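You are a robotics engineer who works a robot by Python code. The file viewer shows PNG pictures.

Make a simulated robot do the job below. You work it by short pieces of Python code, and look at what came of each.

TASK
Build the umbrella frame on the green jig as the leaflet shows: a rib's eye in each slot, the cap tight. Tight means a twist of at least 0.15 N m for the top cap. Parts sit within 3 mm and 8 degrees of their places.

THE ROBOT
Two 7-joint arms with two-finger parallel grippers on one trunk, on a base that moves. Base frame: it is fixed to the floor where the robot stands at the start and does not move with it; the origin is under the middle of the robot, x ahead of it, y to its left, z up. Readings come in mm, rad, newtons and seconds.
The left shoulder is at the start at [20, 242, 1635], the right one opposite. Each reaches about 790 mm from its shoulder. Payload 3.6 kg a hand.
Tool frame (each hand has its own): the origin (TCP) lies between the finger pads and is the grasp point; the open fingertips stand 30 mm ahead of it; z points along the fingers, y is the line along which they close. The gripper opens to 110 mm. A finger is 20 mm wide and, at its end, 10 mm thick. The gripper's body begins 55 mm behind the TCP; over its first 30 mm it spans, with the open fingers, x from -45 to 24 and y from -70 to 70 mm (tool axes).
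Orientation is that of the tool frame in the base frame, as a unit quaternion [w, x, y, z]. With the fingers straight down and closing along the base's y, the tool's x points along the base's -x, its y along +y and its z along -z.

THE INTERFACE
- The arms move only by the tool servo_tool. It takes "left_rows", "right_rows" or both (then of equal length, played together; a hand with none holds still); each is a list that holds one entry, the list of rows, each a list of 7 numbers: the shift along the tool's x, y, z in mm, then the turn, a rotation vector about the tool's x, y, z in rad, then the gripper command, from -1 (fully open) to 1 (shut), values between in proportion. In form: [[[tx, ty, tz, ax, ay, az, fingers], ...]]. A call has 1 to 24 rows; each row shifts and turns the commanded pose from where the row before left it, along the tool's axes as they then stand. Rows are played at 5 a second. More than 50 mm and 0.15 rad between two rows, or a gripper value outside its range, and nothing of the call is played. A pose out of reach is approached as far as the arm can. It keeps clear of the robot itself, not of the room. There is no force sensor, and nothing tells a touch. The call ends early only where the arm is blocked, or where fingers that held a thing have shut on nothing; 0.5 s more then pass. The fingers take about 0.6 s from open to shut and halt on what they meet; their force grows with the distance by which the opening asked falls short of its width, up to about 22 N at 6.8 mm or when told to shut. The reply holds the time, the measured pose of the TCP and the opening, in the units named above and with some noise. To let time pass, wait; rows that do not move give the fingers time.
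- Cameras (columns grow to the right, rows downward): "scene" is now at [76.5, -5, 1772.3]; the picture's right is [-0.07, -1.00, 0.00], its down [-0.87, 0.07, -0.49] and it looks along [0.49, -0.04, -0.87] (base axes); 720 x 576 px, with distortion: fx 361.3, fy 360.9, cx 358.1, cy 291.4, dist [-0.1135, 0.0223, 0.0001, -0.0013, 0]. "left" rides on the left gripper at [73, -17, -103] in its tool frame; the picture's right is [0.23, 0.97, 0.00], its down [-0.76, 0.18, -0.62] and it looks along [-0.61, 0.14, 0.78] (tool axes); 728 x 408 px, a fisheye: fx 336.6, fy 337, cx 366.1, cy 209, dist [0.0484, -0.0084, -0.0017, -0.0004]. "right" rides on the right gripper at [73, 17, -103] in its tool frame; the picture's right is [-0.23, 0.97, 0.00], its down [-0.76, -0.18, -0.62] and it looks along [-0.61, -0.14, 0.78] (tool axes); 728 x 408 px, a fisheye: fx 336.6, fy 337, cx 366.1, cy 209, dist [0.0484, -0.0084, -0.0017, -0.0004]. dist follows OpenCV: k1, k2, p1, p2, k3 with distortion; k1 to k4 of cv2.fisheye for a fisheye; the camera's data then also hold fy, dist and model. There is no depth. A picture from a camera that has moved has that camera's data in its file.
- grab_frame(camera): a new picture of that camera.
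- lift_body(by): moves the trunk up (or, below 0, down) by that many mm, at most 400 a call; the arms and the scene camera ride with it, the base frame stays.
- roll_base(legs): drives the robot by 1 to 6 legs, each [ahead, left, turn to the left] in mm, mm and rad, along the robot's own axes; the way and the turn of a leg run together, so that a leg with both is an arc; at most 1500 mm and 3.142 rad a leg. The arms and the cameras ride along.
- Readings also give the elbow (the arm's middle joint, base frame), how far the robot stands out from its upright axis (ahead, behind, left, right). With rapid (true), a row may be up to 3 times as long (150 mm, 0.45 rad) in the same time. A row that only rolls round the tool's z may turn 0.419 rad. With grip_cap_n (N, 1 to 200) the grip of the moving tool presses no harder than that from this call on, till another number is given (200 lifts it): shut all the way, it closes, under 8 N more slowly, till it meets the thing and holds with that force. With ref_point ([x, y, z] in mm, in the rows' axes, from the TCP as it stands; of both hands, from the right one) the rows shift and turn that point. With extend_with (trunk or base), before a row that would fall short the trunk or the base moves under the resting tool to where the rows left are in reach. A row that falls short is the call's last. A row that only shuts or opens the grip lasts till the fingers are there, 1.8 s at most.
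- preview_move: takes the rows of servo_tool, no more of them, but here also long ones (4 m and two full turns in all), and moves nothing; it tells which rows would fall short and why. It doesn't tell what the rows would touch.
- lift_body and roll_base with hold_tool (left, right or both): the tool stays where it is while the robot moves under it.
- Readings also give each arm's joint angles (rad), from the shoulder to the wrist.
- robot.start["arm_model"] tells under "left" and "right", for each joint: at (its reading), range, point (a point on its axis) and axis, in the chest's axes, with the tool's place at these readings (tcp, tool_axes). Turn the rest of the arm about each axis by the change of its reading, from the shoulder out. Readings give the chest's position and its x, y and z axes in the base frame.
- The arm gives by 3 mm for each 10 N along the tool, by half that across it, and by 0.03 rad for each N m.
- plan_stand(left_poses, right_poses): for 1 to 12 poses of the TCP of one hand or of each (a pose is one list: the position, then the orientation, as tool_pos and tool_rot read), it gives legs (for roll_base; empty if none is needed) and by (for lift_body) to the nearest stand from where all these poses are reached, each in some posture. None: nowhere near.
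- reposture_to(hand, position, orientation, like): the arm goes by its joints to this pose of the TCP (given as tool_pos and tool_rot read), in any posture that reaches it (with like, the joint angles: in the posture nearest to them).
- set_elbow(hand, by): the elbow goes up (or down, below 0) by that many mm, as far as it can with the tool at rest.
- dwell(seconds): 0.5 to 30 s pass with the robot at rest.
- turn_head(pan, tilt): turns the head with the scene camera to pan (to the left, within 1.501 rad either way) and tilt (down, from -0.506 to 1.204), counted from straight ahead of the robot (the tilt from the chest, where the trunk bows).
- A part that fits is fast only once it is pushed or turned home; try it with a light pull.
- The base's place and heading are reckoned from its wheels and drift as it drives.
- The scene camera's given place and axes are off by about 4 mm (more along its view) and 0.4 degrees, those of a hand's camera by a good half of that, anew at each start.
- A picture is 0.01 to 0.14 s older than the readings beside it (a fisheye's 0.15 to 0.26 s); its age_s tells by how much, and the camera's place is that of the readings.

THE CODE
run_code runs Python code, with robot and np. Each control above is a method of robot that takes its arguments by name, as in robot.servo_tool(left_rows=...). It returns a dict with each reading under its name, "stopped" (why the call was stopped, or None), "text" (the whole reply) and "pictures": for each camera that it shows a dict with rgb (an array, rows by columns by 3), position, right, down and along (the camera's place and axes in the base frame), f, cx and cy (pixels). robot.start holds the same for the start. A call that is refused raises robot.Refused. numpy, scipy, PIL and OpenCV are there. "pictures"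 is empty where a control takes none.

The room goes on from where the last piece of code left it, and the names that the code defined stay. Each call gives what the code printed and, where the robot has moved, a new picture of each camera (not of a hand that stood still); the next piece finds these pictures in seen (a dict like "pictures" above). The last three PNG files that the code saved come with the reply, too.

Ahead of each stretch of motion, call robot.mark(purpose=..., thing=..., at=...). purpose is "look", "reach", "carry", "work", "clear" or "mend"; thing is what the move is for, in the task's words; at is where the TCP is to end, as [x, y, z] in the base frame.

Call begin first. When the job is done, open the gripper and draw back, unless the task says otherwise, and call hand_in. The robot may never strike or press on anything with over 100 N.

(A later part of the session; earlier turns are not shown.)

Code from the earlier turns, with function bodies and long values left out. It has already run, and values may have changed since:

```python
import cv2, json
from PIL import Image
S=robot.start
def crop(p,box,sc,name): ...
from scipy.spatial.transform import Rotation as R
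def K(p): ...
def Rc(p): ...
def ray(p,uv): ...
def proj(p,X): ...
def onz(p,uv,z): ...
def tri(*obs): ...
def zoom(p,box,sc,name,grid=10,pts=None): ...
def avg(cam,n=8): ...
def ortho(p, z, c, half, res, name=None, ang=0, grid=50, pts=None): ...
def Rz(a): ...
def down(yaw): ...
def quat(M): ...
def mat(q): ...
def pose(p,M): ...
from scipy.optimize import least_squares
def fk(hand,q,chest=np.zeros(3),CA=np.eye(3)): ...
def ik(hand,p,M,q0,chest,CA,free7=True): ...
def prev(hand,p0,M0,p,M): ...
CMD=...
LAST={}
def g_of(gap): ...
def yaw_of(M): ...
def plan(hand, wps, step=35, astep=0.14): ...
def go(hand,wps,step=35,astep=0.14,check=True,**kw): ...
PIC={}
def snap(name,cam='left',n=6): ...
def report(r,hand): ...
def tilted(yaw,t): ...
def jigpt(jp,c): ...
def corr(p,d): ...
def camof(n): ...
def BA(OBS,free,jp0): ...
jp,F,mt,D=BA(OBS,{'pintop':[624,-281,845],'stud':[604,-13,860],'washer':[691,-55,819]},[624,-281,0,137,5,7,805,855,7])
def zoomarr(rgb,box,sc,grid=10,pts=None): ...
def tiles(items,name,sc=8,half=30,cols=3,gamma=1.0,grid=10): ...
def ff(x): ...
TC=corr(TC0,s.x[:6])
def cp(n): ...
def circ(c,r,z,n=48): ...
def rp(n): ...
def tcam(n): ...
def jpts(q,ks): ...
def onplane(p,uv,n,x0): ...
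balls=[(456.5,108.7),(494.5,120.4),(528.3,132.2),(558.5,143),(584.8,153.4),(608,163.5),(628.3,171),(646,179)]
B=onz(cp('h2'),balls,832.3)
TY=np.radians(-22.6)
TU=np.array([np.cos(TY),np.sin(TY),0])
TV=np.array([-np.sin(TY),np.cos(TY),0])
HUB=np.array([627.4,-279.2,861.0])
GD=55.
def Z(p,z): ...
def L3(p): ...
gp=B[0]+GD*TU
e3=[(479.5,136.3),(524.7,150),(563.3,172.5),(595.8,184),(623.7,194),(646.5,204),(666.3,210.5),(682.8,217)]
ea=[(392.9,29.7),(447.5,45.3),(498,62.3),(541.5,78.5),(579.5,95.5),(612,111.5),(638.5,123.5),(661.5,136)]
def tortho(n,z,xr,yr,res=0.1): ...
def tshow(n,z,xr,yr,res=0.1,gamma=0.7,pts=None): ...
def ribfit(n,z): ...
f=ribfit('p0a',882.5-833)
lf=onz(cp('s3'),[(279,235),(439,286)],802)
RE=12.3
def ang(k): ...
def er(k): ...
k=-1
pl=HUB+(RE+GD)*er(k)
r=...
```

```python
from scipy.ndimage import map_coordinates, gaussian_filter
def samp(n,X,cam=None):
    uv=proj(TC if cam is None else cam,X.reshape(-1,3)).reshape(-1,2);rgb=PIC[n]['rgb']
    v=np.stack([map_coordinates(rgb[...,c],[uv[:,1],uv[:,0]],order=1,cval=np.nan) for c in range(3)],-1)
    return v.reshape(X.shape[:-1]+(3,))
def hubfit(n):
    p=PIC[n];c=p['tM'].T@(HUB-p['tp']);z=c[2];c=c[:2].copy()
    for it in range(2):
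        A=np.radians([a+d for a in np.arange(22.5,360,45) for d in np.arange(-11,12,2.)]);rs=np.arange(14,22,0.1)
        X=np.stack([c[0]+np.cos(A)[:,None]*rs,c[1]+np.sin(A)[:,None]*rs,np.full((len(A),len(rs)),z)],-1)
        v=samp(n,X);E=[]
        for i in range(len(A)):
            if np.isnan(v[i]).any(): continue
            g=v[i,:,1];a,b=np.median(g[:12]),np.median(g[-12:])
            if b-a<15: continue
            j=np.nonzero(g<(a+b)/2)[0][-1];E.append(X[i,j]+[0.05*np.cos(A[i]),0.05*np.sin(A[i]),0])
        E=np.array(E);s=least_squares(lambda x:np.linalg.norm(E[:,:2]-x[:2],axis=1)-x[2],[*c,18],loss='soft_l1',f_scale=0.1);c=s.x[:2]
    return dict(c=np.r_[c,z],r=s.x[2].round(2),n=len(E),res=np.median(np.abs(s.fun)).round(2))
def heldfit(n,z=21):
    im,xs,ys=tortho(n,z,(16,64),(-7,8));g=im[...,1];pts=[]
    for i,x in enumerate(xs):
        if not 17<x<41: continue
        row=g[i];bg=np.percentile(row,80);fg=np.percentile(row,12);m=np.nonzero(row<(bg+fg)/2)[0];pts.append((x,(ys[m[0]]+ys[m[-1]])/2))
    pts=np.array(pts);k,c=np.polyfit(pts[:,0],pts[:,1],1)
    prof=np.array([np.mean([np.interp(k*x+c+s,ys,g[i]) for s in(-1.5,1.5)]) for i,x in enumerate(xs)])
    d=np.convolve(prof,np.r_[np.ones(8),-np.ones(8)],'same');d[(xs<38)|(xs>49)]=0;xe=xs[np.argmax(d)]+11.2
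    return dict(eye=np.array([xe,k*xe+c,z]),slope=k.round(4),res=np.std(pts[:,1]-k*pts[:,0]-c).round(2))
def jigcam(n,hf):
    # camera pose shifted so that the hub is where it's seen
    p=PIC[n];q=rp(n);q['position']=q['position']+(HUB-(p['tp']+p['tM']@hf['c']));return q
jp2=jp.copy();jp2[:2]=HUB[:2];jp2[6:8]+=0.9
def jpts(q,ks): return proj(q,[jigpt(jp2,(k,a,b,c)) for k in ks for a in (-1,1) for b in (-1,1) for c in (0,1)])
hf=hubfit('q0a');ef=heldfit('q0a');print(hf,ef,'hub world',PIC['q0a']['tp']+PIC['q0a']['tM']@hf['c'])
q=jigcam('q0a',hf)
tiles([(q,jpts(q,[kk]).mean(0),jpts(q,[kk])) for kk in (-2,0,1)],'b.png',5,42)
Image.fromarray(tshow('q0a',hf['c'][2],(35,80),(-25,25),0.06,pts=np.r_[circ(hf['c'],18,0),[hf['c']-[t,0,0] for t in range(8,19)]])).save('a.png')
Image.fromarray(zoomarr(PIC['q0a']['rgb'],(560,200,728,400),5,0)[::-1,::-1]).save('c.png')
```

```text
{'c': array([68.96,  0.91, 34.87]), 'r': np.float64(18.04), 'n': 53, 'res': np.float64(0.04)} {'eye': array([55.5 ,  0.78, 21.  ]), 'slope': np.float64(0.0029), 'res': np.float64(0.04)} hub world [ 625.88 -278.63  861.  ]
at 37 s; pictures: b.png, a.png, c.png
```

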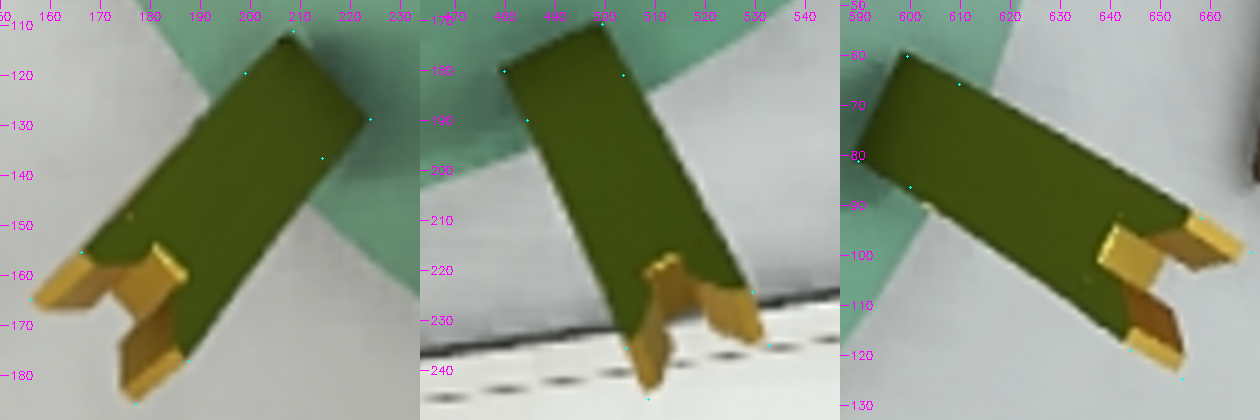

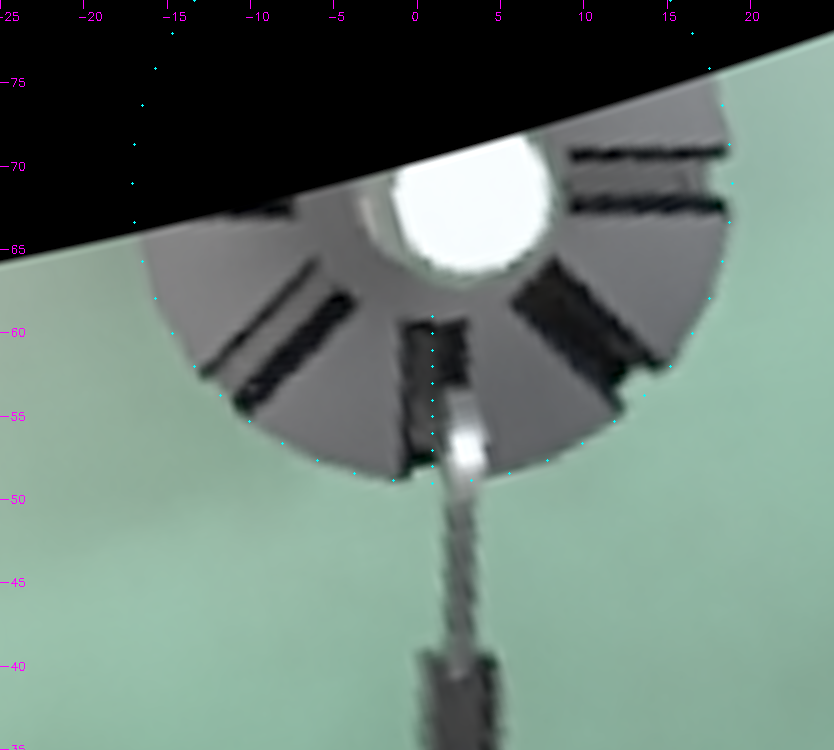

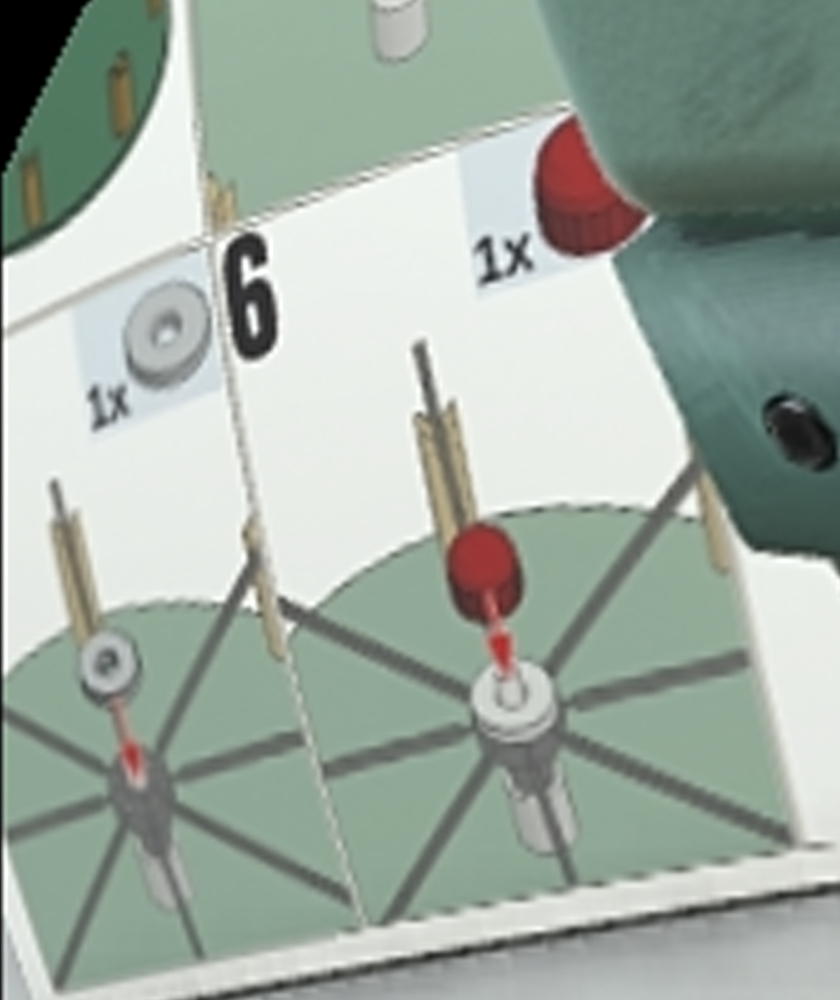

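```python
RE=11.9
def offs(n):
    hf=hubfit(n);ef=heldfit(n);d=hf['c']-ef['eye']-[RE,0,0];print(n,'hub',hf,'rib',ef,'-> need',d);return d
def tmove(d,step=35,g=None,rot=None):
    p,M,_=CMD['left'];return (p+M@np.array(d,float),rot,g,step)
d=offs('q0a')
r=go('left',[tmove([d[0],d[1],9.5],5)])
snap('q0b');d=offs('q0b')
Image.fromarray(tshow('q0b',21+d[2],(35,80),(-25,25),0.07)).save('a.png')
```

```text
q0a hub {'c': array([68.96,  0.91, 34.87]), 'r': np.float64(18.04), 'n': 53, 'res': np.float64(0.04)} rib {'eye': array([55.5 ,  0.78, 21.  ]), 'slope': np.float64(0.0029), 'res': np.float64(0.04)} -> need [ 1.56  0.13 13.87]
t 37.7 left pos [ 673.4 -326.   884.2] err [-1.03 -0.87 -0.3 ] rot err(mrad) [-0.34  4.46  0.31] gap 2.8 q [0.777, 0.377, -0.545, 1.354, 1.44, -2.255, 1.019] elbow [500.3, -96.3, 1035.5] chest [127.5, -264.8, 1249.2] stopped None
q0b cam in tool [  71.97  -16.79 -103.03] in cmd [  71.78  -17.82 -103.  ]
q0b hub {'c': array([66.6 ,  1.69, 23.39]), 'r': np.float64(18.08), 'n': 57, 'res': np.float64(0.05)} rib {'eye': array([55.5 ,  0.82, 21.  ]), 'slope': np.float64(0.0043), 'res': np.float64(0.04)} -> need [-0.8   0.87  2.39]
at 38 s; pictures: scene, left, a.png
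```

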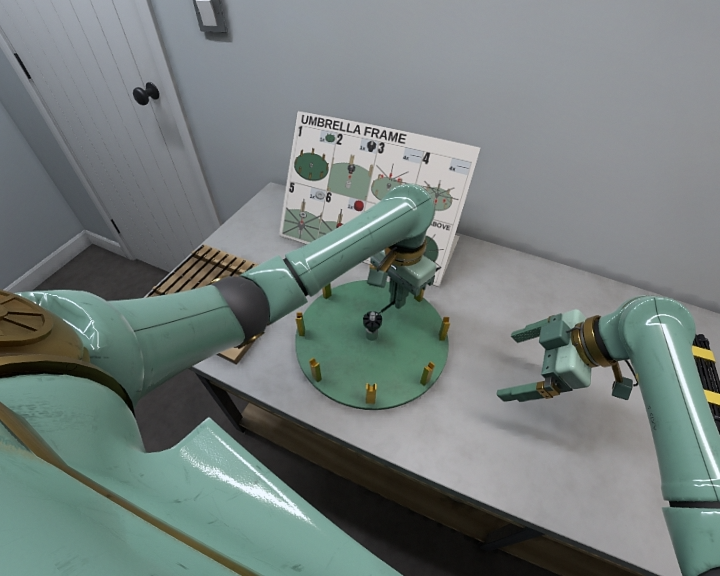

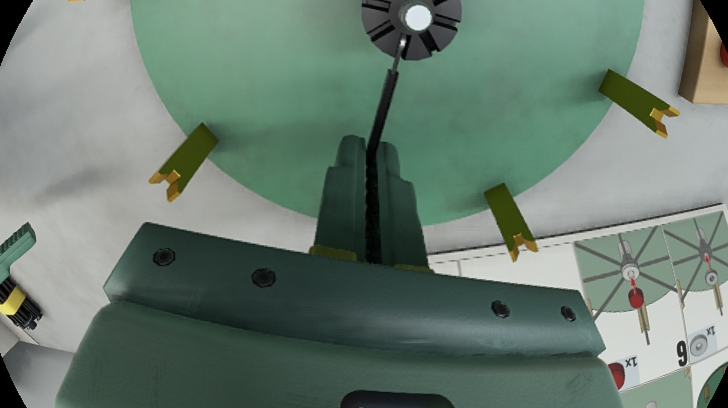

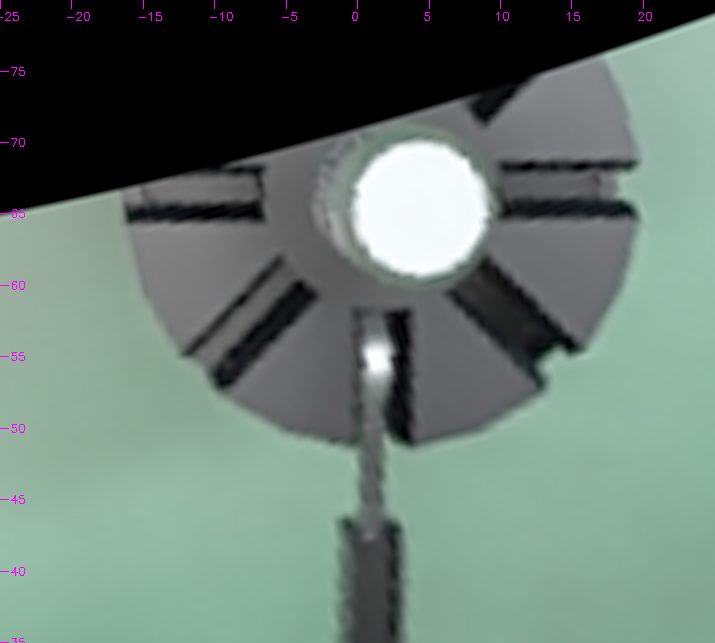

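```python
p,M,_=CMD['left']
r=go('left',[(p+M@[-0.8,0.7,1.0],None,None),(p+M@[-0.8,0.7,5.0],None,None,2)])
snap('q0c');d=offs('q0c');snap('r11','right')
Image.fromarray(tshow('q0c',21+d[2],(35,80),(-25,25),0.07)).save('a.png')
Image.fromarray(zoomarr(PIC['r11']['rgb'],(230,180,450,275),5.5,0)[::-1,::-1]).save('b.png')
```

```text
t 38.6 left pos [ 674.9 -325.5  880.7] err [-0.59 -0.31  1.2 ] rot err(mrad) [-0.34  4.46  0.31] gap 2.8 q [0.777, 0.37, -0.546, 1.333, 1.417, -2.229, 0.995] elbow [502.2, -100.1, 1031.7] chest [127.5, -264.8, 1249.2] stopped None
q0c cam in tool [  72.19  -18.27 -101.63] in cmd [  72.09  -18.59 -103.1 ]
q0c hub {'c': array([67.48,  0.69, 19.9 ]), 'r': np.float64(18.18), 'n': 56, 'res': np.float64(0.04)} rib {'eye': array([55.5 ,  0.81, 21.  ]), 'slope': np.float64(0.0042), 'res': np.float64(0.04)} -> need [ 0.08 -0.12 -1.1 ]
r11 cam in tool [  72.59   18.48 -101.56] in cmd [  74.7    18.74 -101.01]
at 39 s; pictures: scene, left, a.png, b.png
```

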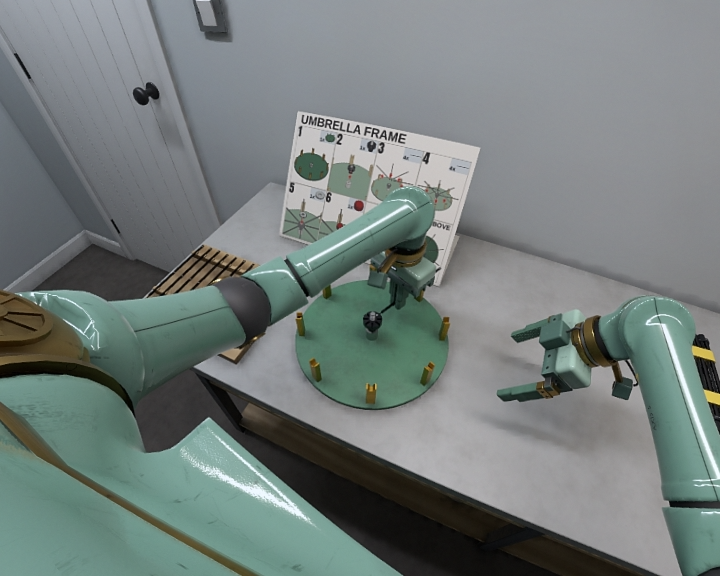

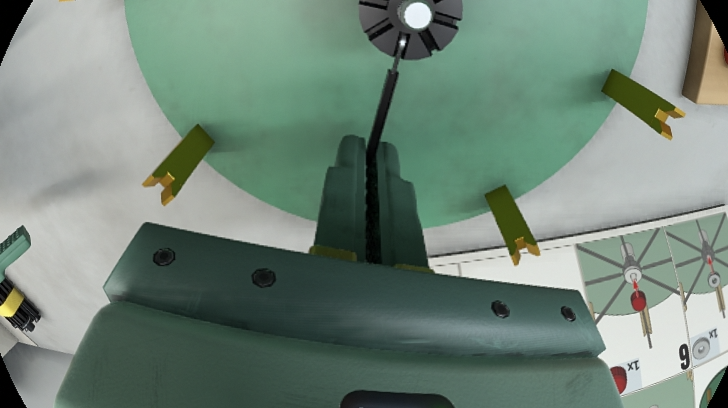

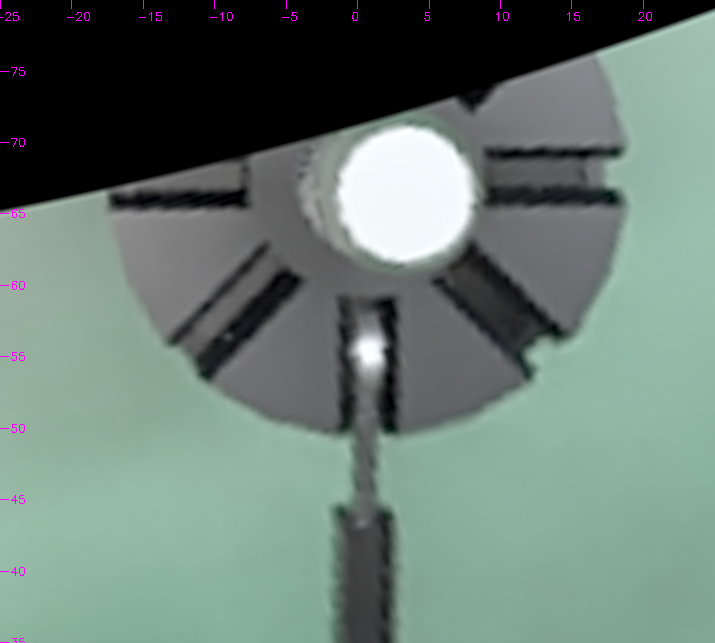

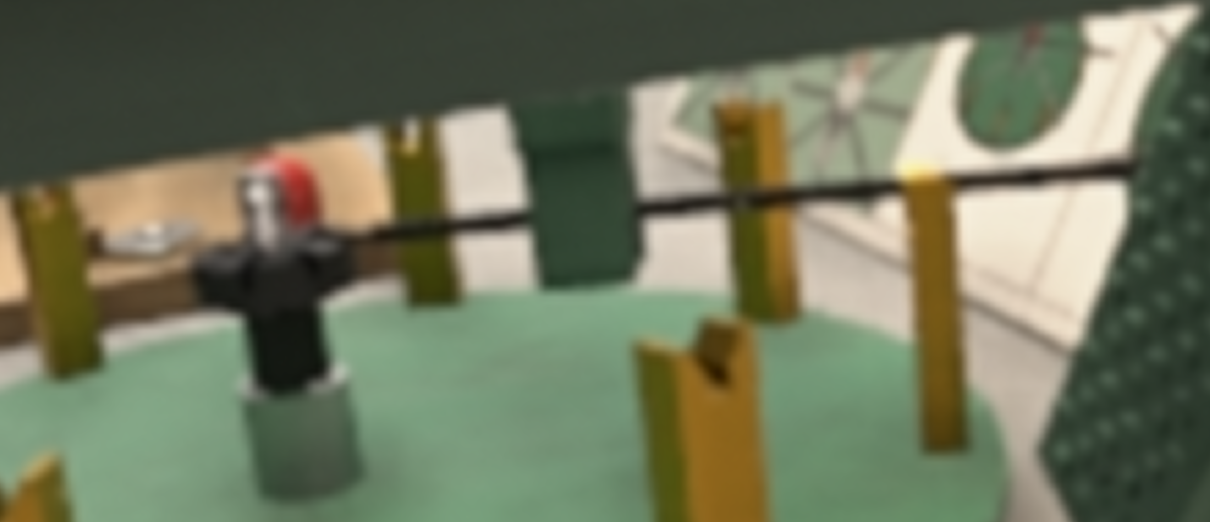

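```python
RC=cp('r3')
def ribz(n,k,rs=(28,34,50,85,95,120,160,170)):
    out=[]
    for rr in rs:
        zs=np.arange(850,885,0.1);X=np.array([[Z(HUB+(rr+dr)*er(k),z) for z in zs] for dr in np.arange(-2,2.1,0.5)])
        g=samp(n,X,RC)[...,1].mean(0);j=np.argmin(g[30:-30])+30;w=np.clip(min(g[j-30],g[j+30])-g[j-30:j+31],0,None)
        out.append((w@zs[j-30:j+31])/max(w.sum(),1e-9))
    return np.array(out)
print(ribz('r10',-1),ribz('r11',-1))
robot.mark(purpose='work',thing="press the first rib's eye into its slot",at=L3(CMD['left'][0]-[0,0,2]))
r=go('left',[tmove([0,0,3],2)])
snap('q0d');d=offs('q0d');snap('r12','right');print(ribz('r12',-1))
Image.fromarray(tshow('q0d',21+d[2],(35,80),(-25,25),0.07)).save('a.png')
Image.fromarray(zoomarr(PIC['r12']['rgb'],(230,180,450,275),5.5,0)[::-1,::-1]).save('b.png')
```

```text
[877.71 877.16 877.94 877.75 877.82 877.57 877.63 878.03] [861.57 861.85 862.32 862.52 862.69 862.51 862.46 862.68]
t 39.5 left pos [ 674.4 -326.2  876.8] err [-1.09 -1.01  0.3 ] rot err(mrad) [-3.7   1.51  4.77] gap 2.8 q [0.771, 0.37, -0.548, 1.333, 1.407, -2.218, 0.991] elbow [498.9, -96.8, 1033.2] chest [127.6, -264.7, 1249.2] stopped None
q0d cam in tool [  72.01  -16.64 -102.55] in cmd [  72.15  -18.1  -102.8 ]
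q0d hub {'c': array([67.2 ,  0.94, 15.7 ]), 'r': np.float64(18.19), 'n': 57, 'res': np.float64(0.06)} rib {'eye': array([55.6 ,  0.64, 21.  ]), 'slope': np.float64(0.0004), 'res': np.float64(0.03)} -> need [-0.3  0.3 -5.3]
r12 cam in tool [  72.67   18.44 -101.61] in cmd [  74.59   18.69 -100.94]
[857.34 857.62 858.06 858.26 858.18 858.32 858.49 858.53]
at 39 s; pictures: scene, a.png, b.png
```

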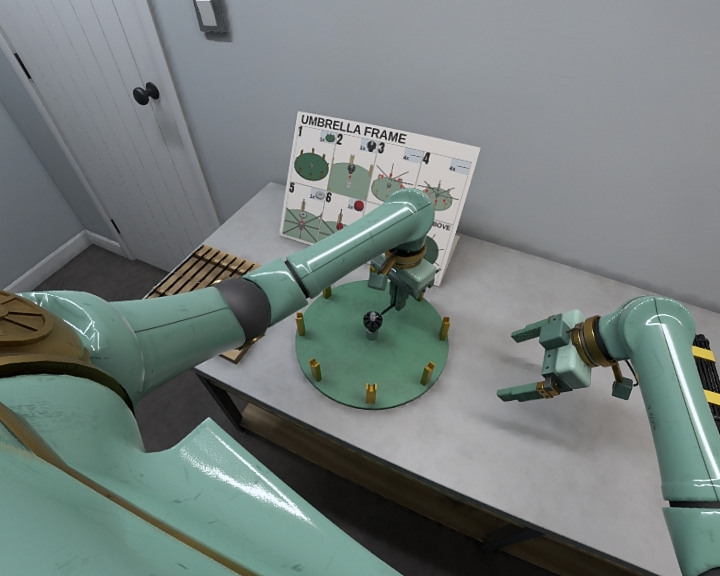

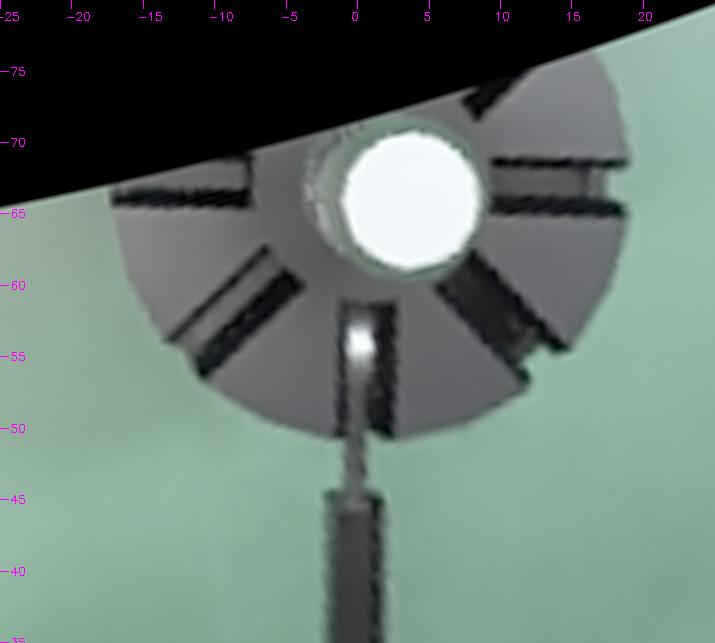

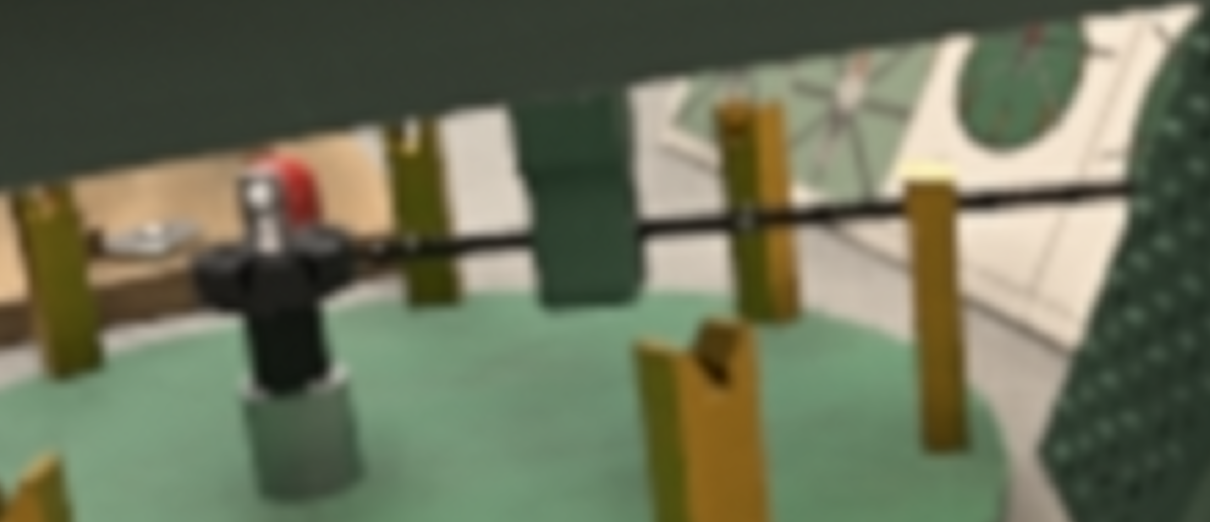

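```python
r=go('left',[tmove([0,0,2],2)])
snap('q0e');d=offs('q0e');snap('r13','right');print(ribz('r13',-1))
r=go('left',[tmove([0,0,-4],2)])
snap('q0f');d=offs('q0f');snap('r14','right');print(ribz('r14',-1))
Image.fromarray(np.hstack([tshow(n,15,(35,80),(-15,15),0.07) for n in ['q0d','q0e','q0f']])).save('a.png')
```

```text
t 39.9 left pos [ 675.8 -326.2  875.8] err [ 0.31 -1.01  1.3 ] rot err(mrad) [-3.71  1.51  4.01] gap 2.8 q [0.775, 0.368, -0.548, 1.323, 1.4, -2.21, 0.979] elbow [498.4, -101.3, 1031.7] chest [125.8, -263.6, 1249.9] stopped None
q0e cam in tool [  73.23  -19.01 -101.84] in cmd [  72.38  -19.44 -103.1 ]
q0e hub {'c': array([67.28,  0.8 , 14.7 ]), 'r': np.float64(18.11), 'n': 57, 'res': np.float64(0.05)} rib {'eye': array([55.5 ,  0.67, 21.  ]), 'slope': np.float64(0.0013), 'res': np.float64(0.03)} -> need [-0.12  0.13 -6.3 ]
r13 cam in tool [  73.48   16.44 -103.43] in cmd [  75.36   18.44 -102.69]
[856.5  856.75 857.5  857.67 857.71 857.81 857.98 858.03]
t 40.5 left pos [ 675.6 -326.6  877.9] err [ 0.11 -1.41 -0.6 ] rot err(mrad) [-3.7   1.51  0.31] gap 2.8 q [0.777, 0.368, -0.548, 1.326, 1.408, -2.218, 0.986] elbow [500.9, -100.0, 1029.8] chest [127.0, -262.8, 1249.6] stopped None
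q0f cam in tool [  72.01  -17.46 -101.95] in cmd [  71.09  -18.04 -101.3 ]
q0f hub {'c': array([67.87,  0.98, 16.8 ]), 'r': np.float64(18.35), 'n': 56, 'res': np.float64(0.03)} rib {'eye': array([55.6 ,  0.65, 21.  ]), 'slope': np.float64(0.0014), 'res': np.float64(0.04)} -> need [ 0.37  0.32 -4.2 ]
r14 cam in tool [  73.59   18.19 -101.78] in cmd [  74.81   18.55 -100.73]
[856.69 856.56 857.75 857.93 858.   858.06 858.34 858.32]
at 41 s; pictures: scene, a.png
```

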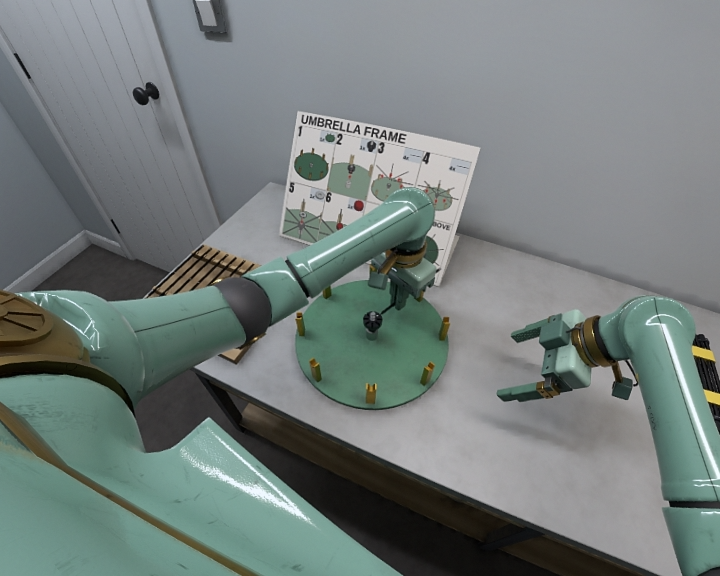

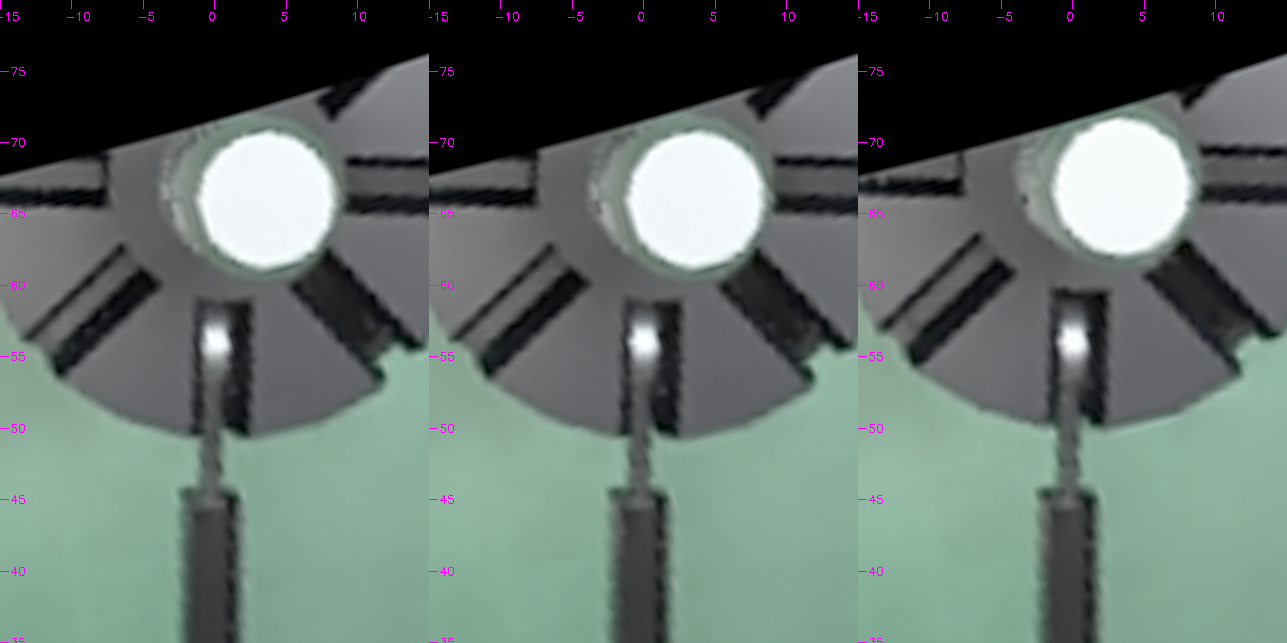

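```python
r=go('left',[tmove([0,0,-2.5],3)])
snap('q0g');d=offs('q0g');snap('r15','right');print(ribz('r15',-1))
Image.fromarray(np.hstack([tshow(n,15,(35,80),(-15,15),0.07) for n in ['q0e','q0f','q0g']])).save('a.png')
```

```text
t 41.0 left pos [ 675.2 -327.   879.7] err [-0.29 -1.81 -1.3 ] rot err(mrad) [-3.7   1.51  0.31] gap 2.8 q [0.78, 0.37, -0.548, 1.33, 1.415, -2.229, 0.993] elbow [499.2, -97.9, 1036.4] chest [126.9, -262.9, 1249.6] stopped None
q0g cam in tool [  71.65  -16.83 -103.25] in cmd [  70.74  -17.97 -101.9 ]
q0g hub {'c': array([68.61,  0.63, 18.6 ]), 'r': np.float64(18.31), 'n': 55, 'res': np.float64(0.04)} rib {'eye': array([55.6 ,  0.67, 21.  ]), 'slope': np.float64(0.0015), 'res': np.float64(0.04)} -> need [ 1.11 -0.04 -2.4 ]
r15 cam in tool [  73.65   17.73 -101.66] in cmd [  74.83   18.52 -100.86]
[858.58 859.01 859.51 859.56 859.65 859.6  859.68 859.71]
at 41 s; pictures: scene, a.png
```

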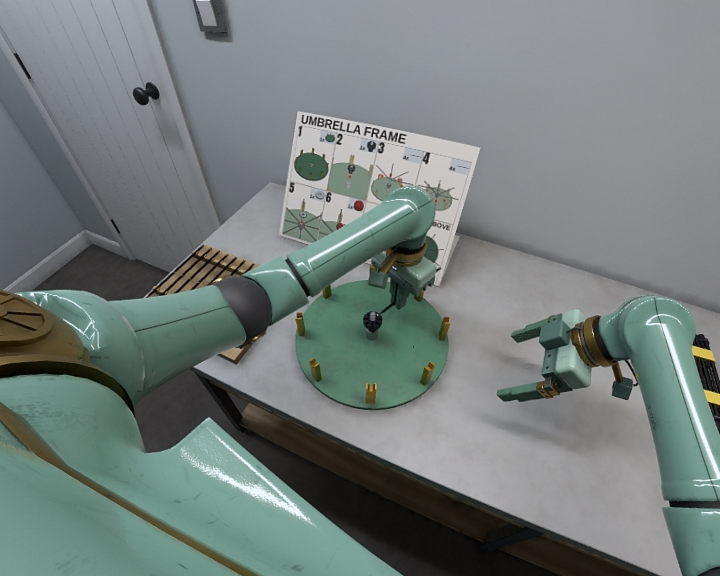

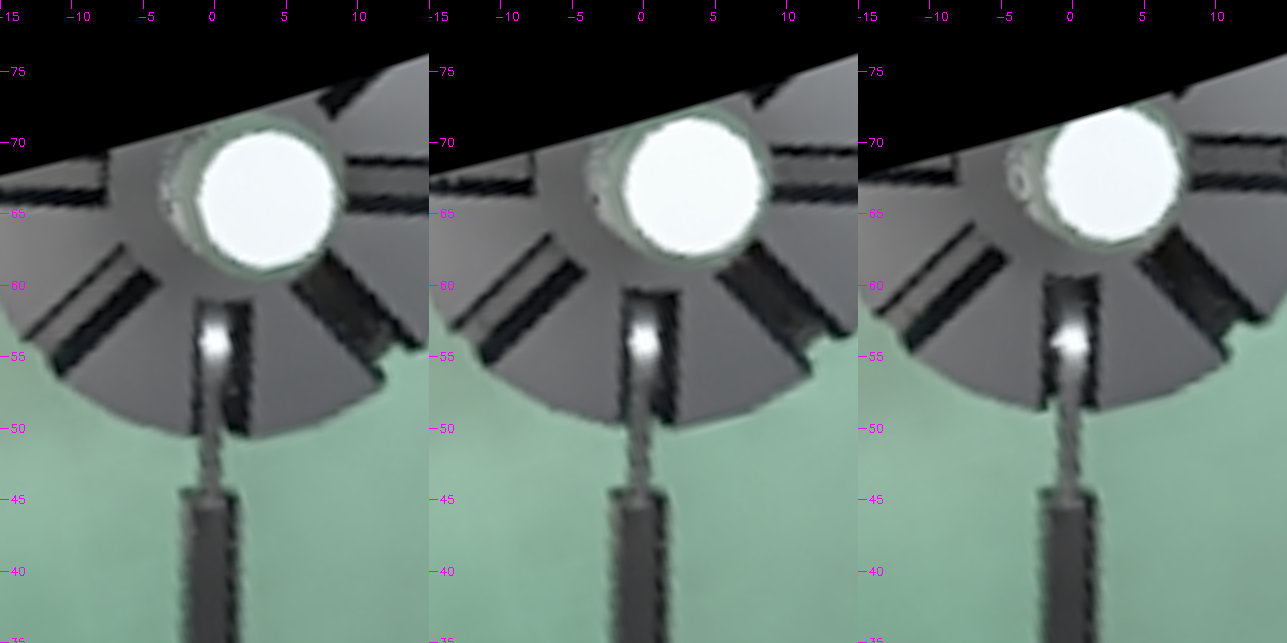

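```python
p,M,_=CMD['left']
r=go('left',[(p+M@[1.1,0,2],None,None),(p+M@[1.1,0,10],None,None,3)])
snap('q0h');d=offs('q0h');snap('r16','right');print(ribz('r16',-1))
Image.fromarray(np.hstack([tshow(n,15,(35,80),(-15,15),0.07) for n in ['q0e','q0g','q0h']])).save('a.png')
Image.fromarray(zoomarr(PIC['r16']['rgb'],(230,180,450,275),5.5,0)[::-1,::-1]).save('b.png')
```

```text
t 42.0 left pos [ 674.1 -325.2  877.2] err [-0.61 -0.78  6.2 ] rot err(mrad) [-2.61 -1.1   0.31] gap 2.8 q [0.773, 0.37, -0.55, 1.326, 1.401, -2.211, 0.981] elbow [497.9, -99.6, 1030.0] chest [127.2, -263.7, 1249.4] stopped None
q0h cam in tool [  71.13  -18.26 -102.97] in cmd [  71.28  -19.15 -109.  ]
q0h hub {'c': array([66.64,  0.46, 16.03]), 'r': np.float64(18.31), 'n': 58, 'res': np.float64(0.04)} rib {'eye': array([55.5 ,  0.74, 21.  ]), 'slope': np.float64(0.0017), 'res': np.float64(0.03)} -> need [-0.76 -0.28 -4.97]
r16 cam in tool [  75.35   17.87 -101.75] in cmd [  75.07   18.67 -102.13]
[856.62 856.77 857.12 857.36 857.19 857.3  857.49 857.65]
at 42 s; pictures: scene, left, a.png, b.png
```

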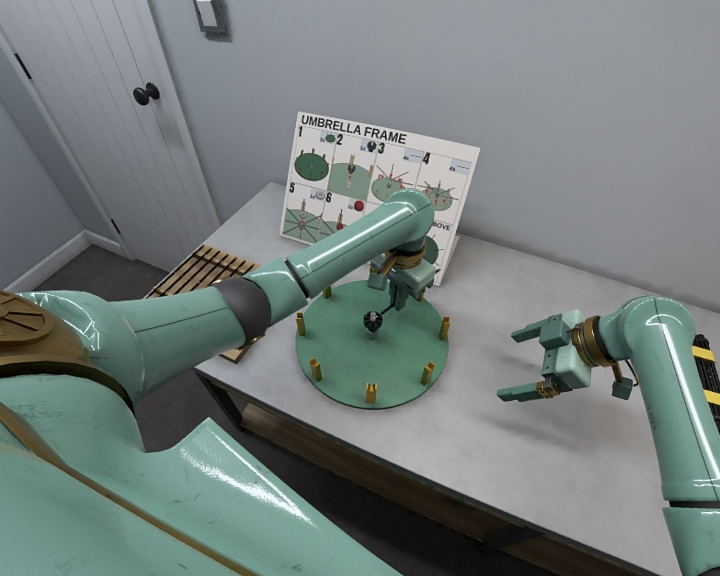

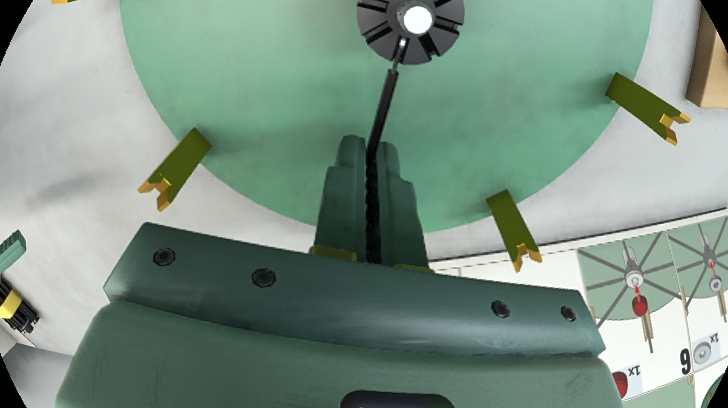

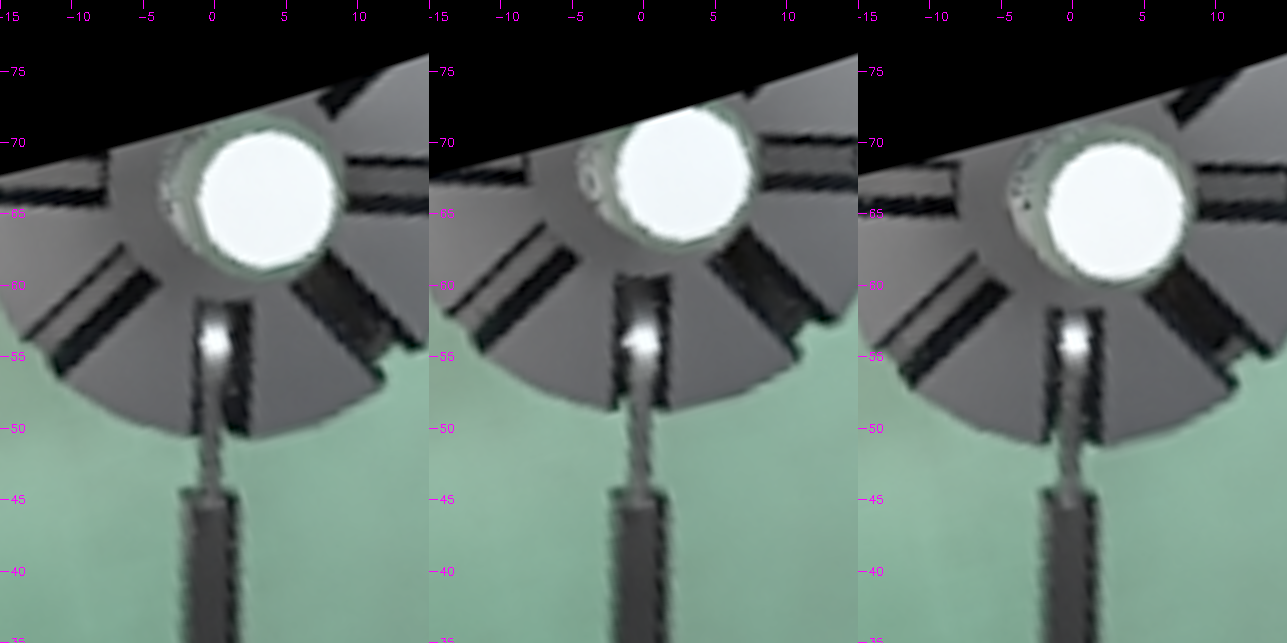

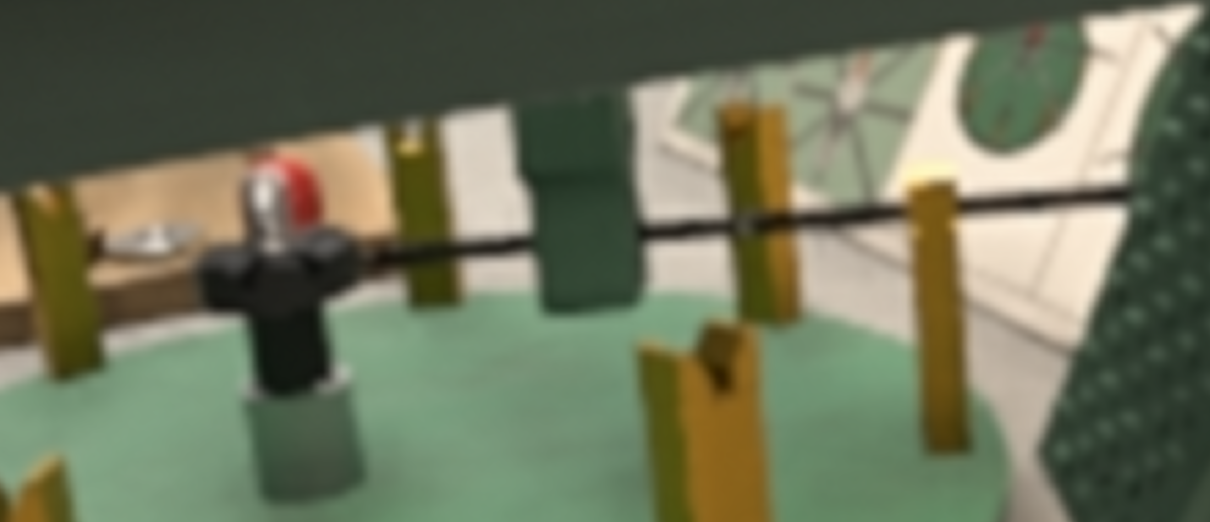

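```python
r=go('left',[tmove([0,0,-9.5],4)])
snap('q0i');d=offs('q0i');snap('r17','right');print(ribz('r17',-1))
Image.fromarray(np.hstack([tshow(n,15,(35,80),(-15,15),0.07) for n in ['q0g','q0h','q0i']])).save('a.png')
```

```text
t 43.3 left pos [ 673.  -325.5  882.1] err [-1.71 -1.08  1.6 ] rot err(mrad) [-3.7   1.51  0.31] gap 2.8 q [0.763, 0.361, -0.524, 1.346, 1.41, -2.251, 1.0] elbow [498.0, -98.0, 1031.6] chest [126.8, -263.0, 1250.5] stopped None
q0i cam in tool [  72.42  -16.18 -102.75] in cmd [  73.03  -17.79 -104.3 ]
q0i hub {'c': array([66.33,  1.14, 21.  ]), 'r': np.float64(18.34), 'n': 58, 'res': np.float64(0.03)} rib {'eye': array([55.5 ,  0.75, 21.  ]), 'slope': np.float64(0.0021), 'res': np.float64(0.04)} -> need [-1.07  0.4  -0.  ]
r17 cam in tool [  72.63   16.54 -101.  ] in cmd [  74.47   18.03 -101.59]
[861.49 861.47 862.1  862.36 862.37 862.43 862.43 862.68]
at 43 s; pictures: scene, left, a.png
```

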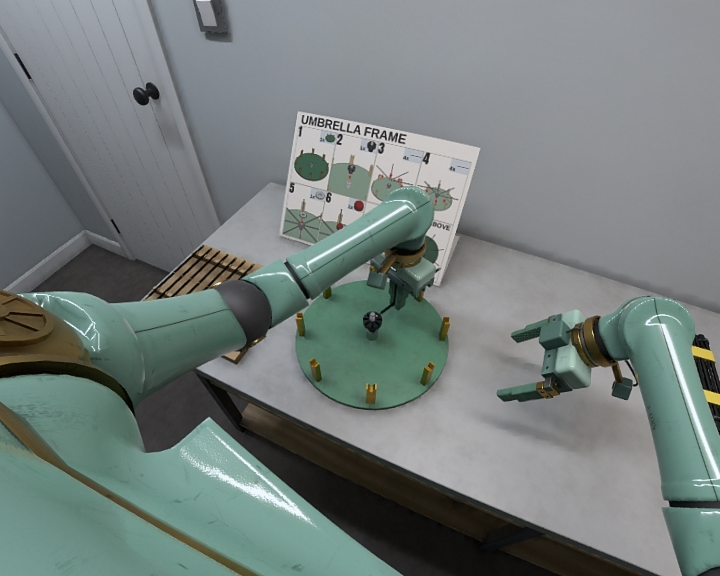

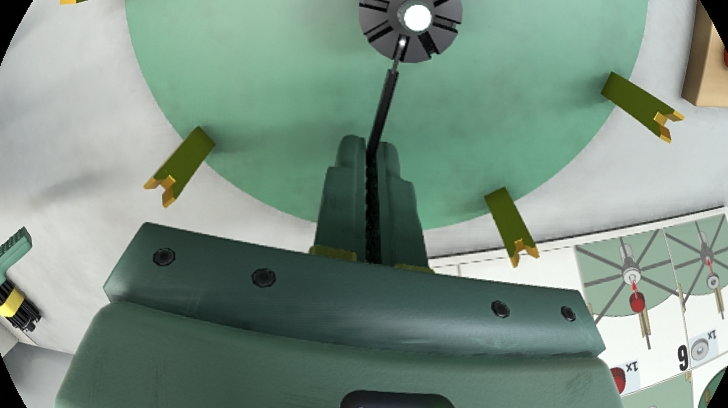

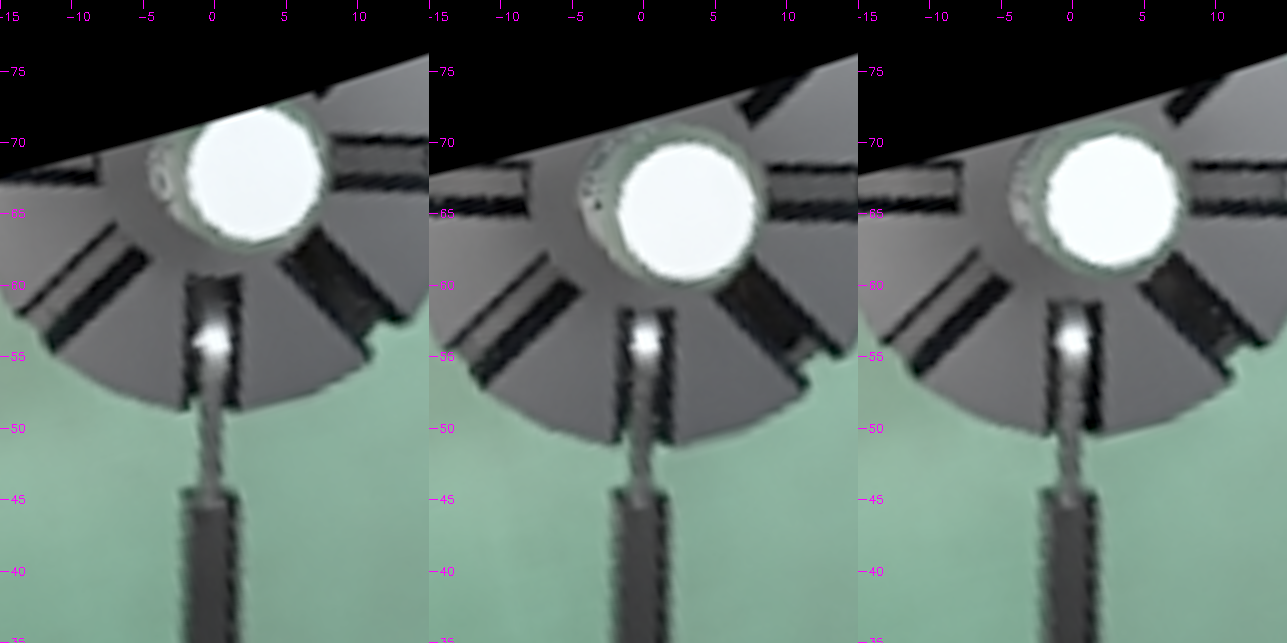

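```python
def report(r,hand):
    LAST.update(r)
    p=np.array(r[hand+'_tool_pos']);M=mat(r[hand+'_tool_rot'])
    print('t',r['time_s'],hand,p,'err',p-CMD[hand][0],'mrad',(R.from_matrix(M@CMD[hand][1].T).as_rotvec()*1000).round(0),'gap',r[hand+'_finger_gap'],'q',np.round(r[hand+'_joint angles'],2),'elb z',r[hand+'_elbow'][2],r['stopped'] or '')
    ex=[l for l in r['text'].split('\n') if l.split(':')[0] not in S and 'joints allow a turn' not in l]
    if ex: print('NOTE',ex)
    return bool(r['stopped']) or any(('out of reach' in l or 'block' in l or 'short' in l) for l in ex)
def snap(name,cam='left',n=5):
    p=avg(cam,n);PIC[name]=p
    if cam!='scene':
        p['tp']=np.array(LAST[cam+'_tool_pos']);p['tM']=mat(LAST[cam+'_tool_rot']);p['cmd']=[np.copy(x) for x in CMD[cam]]
    return p
def offs(n):
    hf=hubfit(n);ef=heldfit(n);d=hf['c']-ef['eye']-[RE,0,0];print(n,'hub',hf['c'],hf['r'],hf['n'],hf['res'],'rib',ef['eye'],ef['slope'],ef['res'],'-> need',d);return d
robot.mark(purpose='carry',thing='first rib into its slot',at=L3(CMD['left'][0]-[0,0,4]))
r=go('left',[tmove([-0.7,0.2,5],3)])
snap('q0j');d=offs('q0j')
robot.mark(purpose='clear',thing='first rib',at=L3(Z(CMD['left'][0],916)))
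r=go('left',[(None,None,g_of(16)),(None,None,None),(Z(CMD['left'][0],916),None,None,21)])
snap('q0k')
YAW=ang(-1)
BE=onz(rp('p0a'),ea,832);print(BE)
Image.fromarray(tshow('q0k',55,(-20,90),(-25,25),0.12)).save('a.png')
```

```text
t 43.9 left [ 673.4 -325.7  877.7] err [-1.95 -0.94  2.2 ] mrad [-2.  1.  0.] gap 2.8 q [ 0.76  0.36 -0.52  1.34  1.4  -2.23  0.99] elb z 1032.1 
q0j hub [66.39  0.79 16.65] 18.2 58 0.05 rib [55.5   0.71 21.  ] 0.0012 0.03 -> need [-1.01  0.09 -4.35]
t 45.4 left [ 673.6 -324.5  913.4] err [-1.75  0.26 -2.6 ] mrad [-1.  3.  2.] gap 16.0 q [ 0.8   0.39 -0.52  1.42  1.56 -2.4   1.14] elb z 1041.8 
[[604.51  39.1  832.  ]
 [614.61  62.65 832.  ]
 [624.84  86.6  832.  ]
 [634.52 110.03 832.  ]
 [644.98 133.88 832.  ]
 [655.55 158.03 832.  ]
 [664.35 181.02 832.  ]
 [674.31 204.85 832.  ]]
at 45 s; pictures: scene, left, a.png
```

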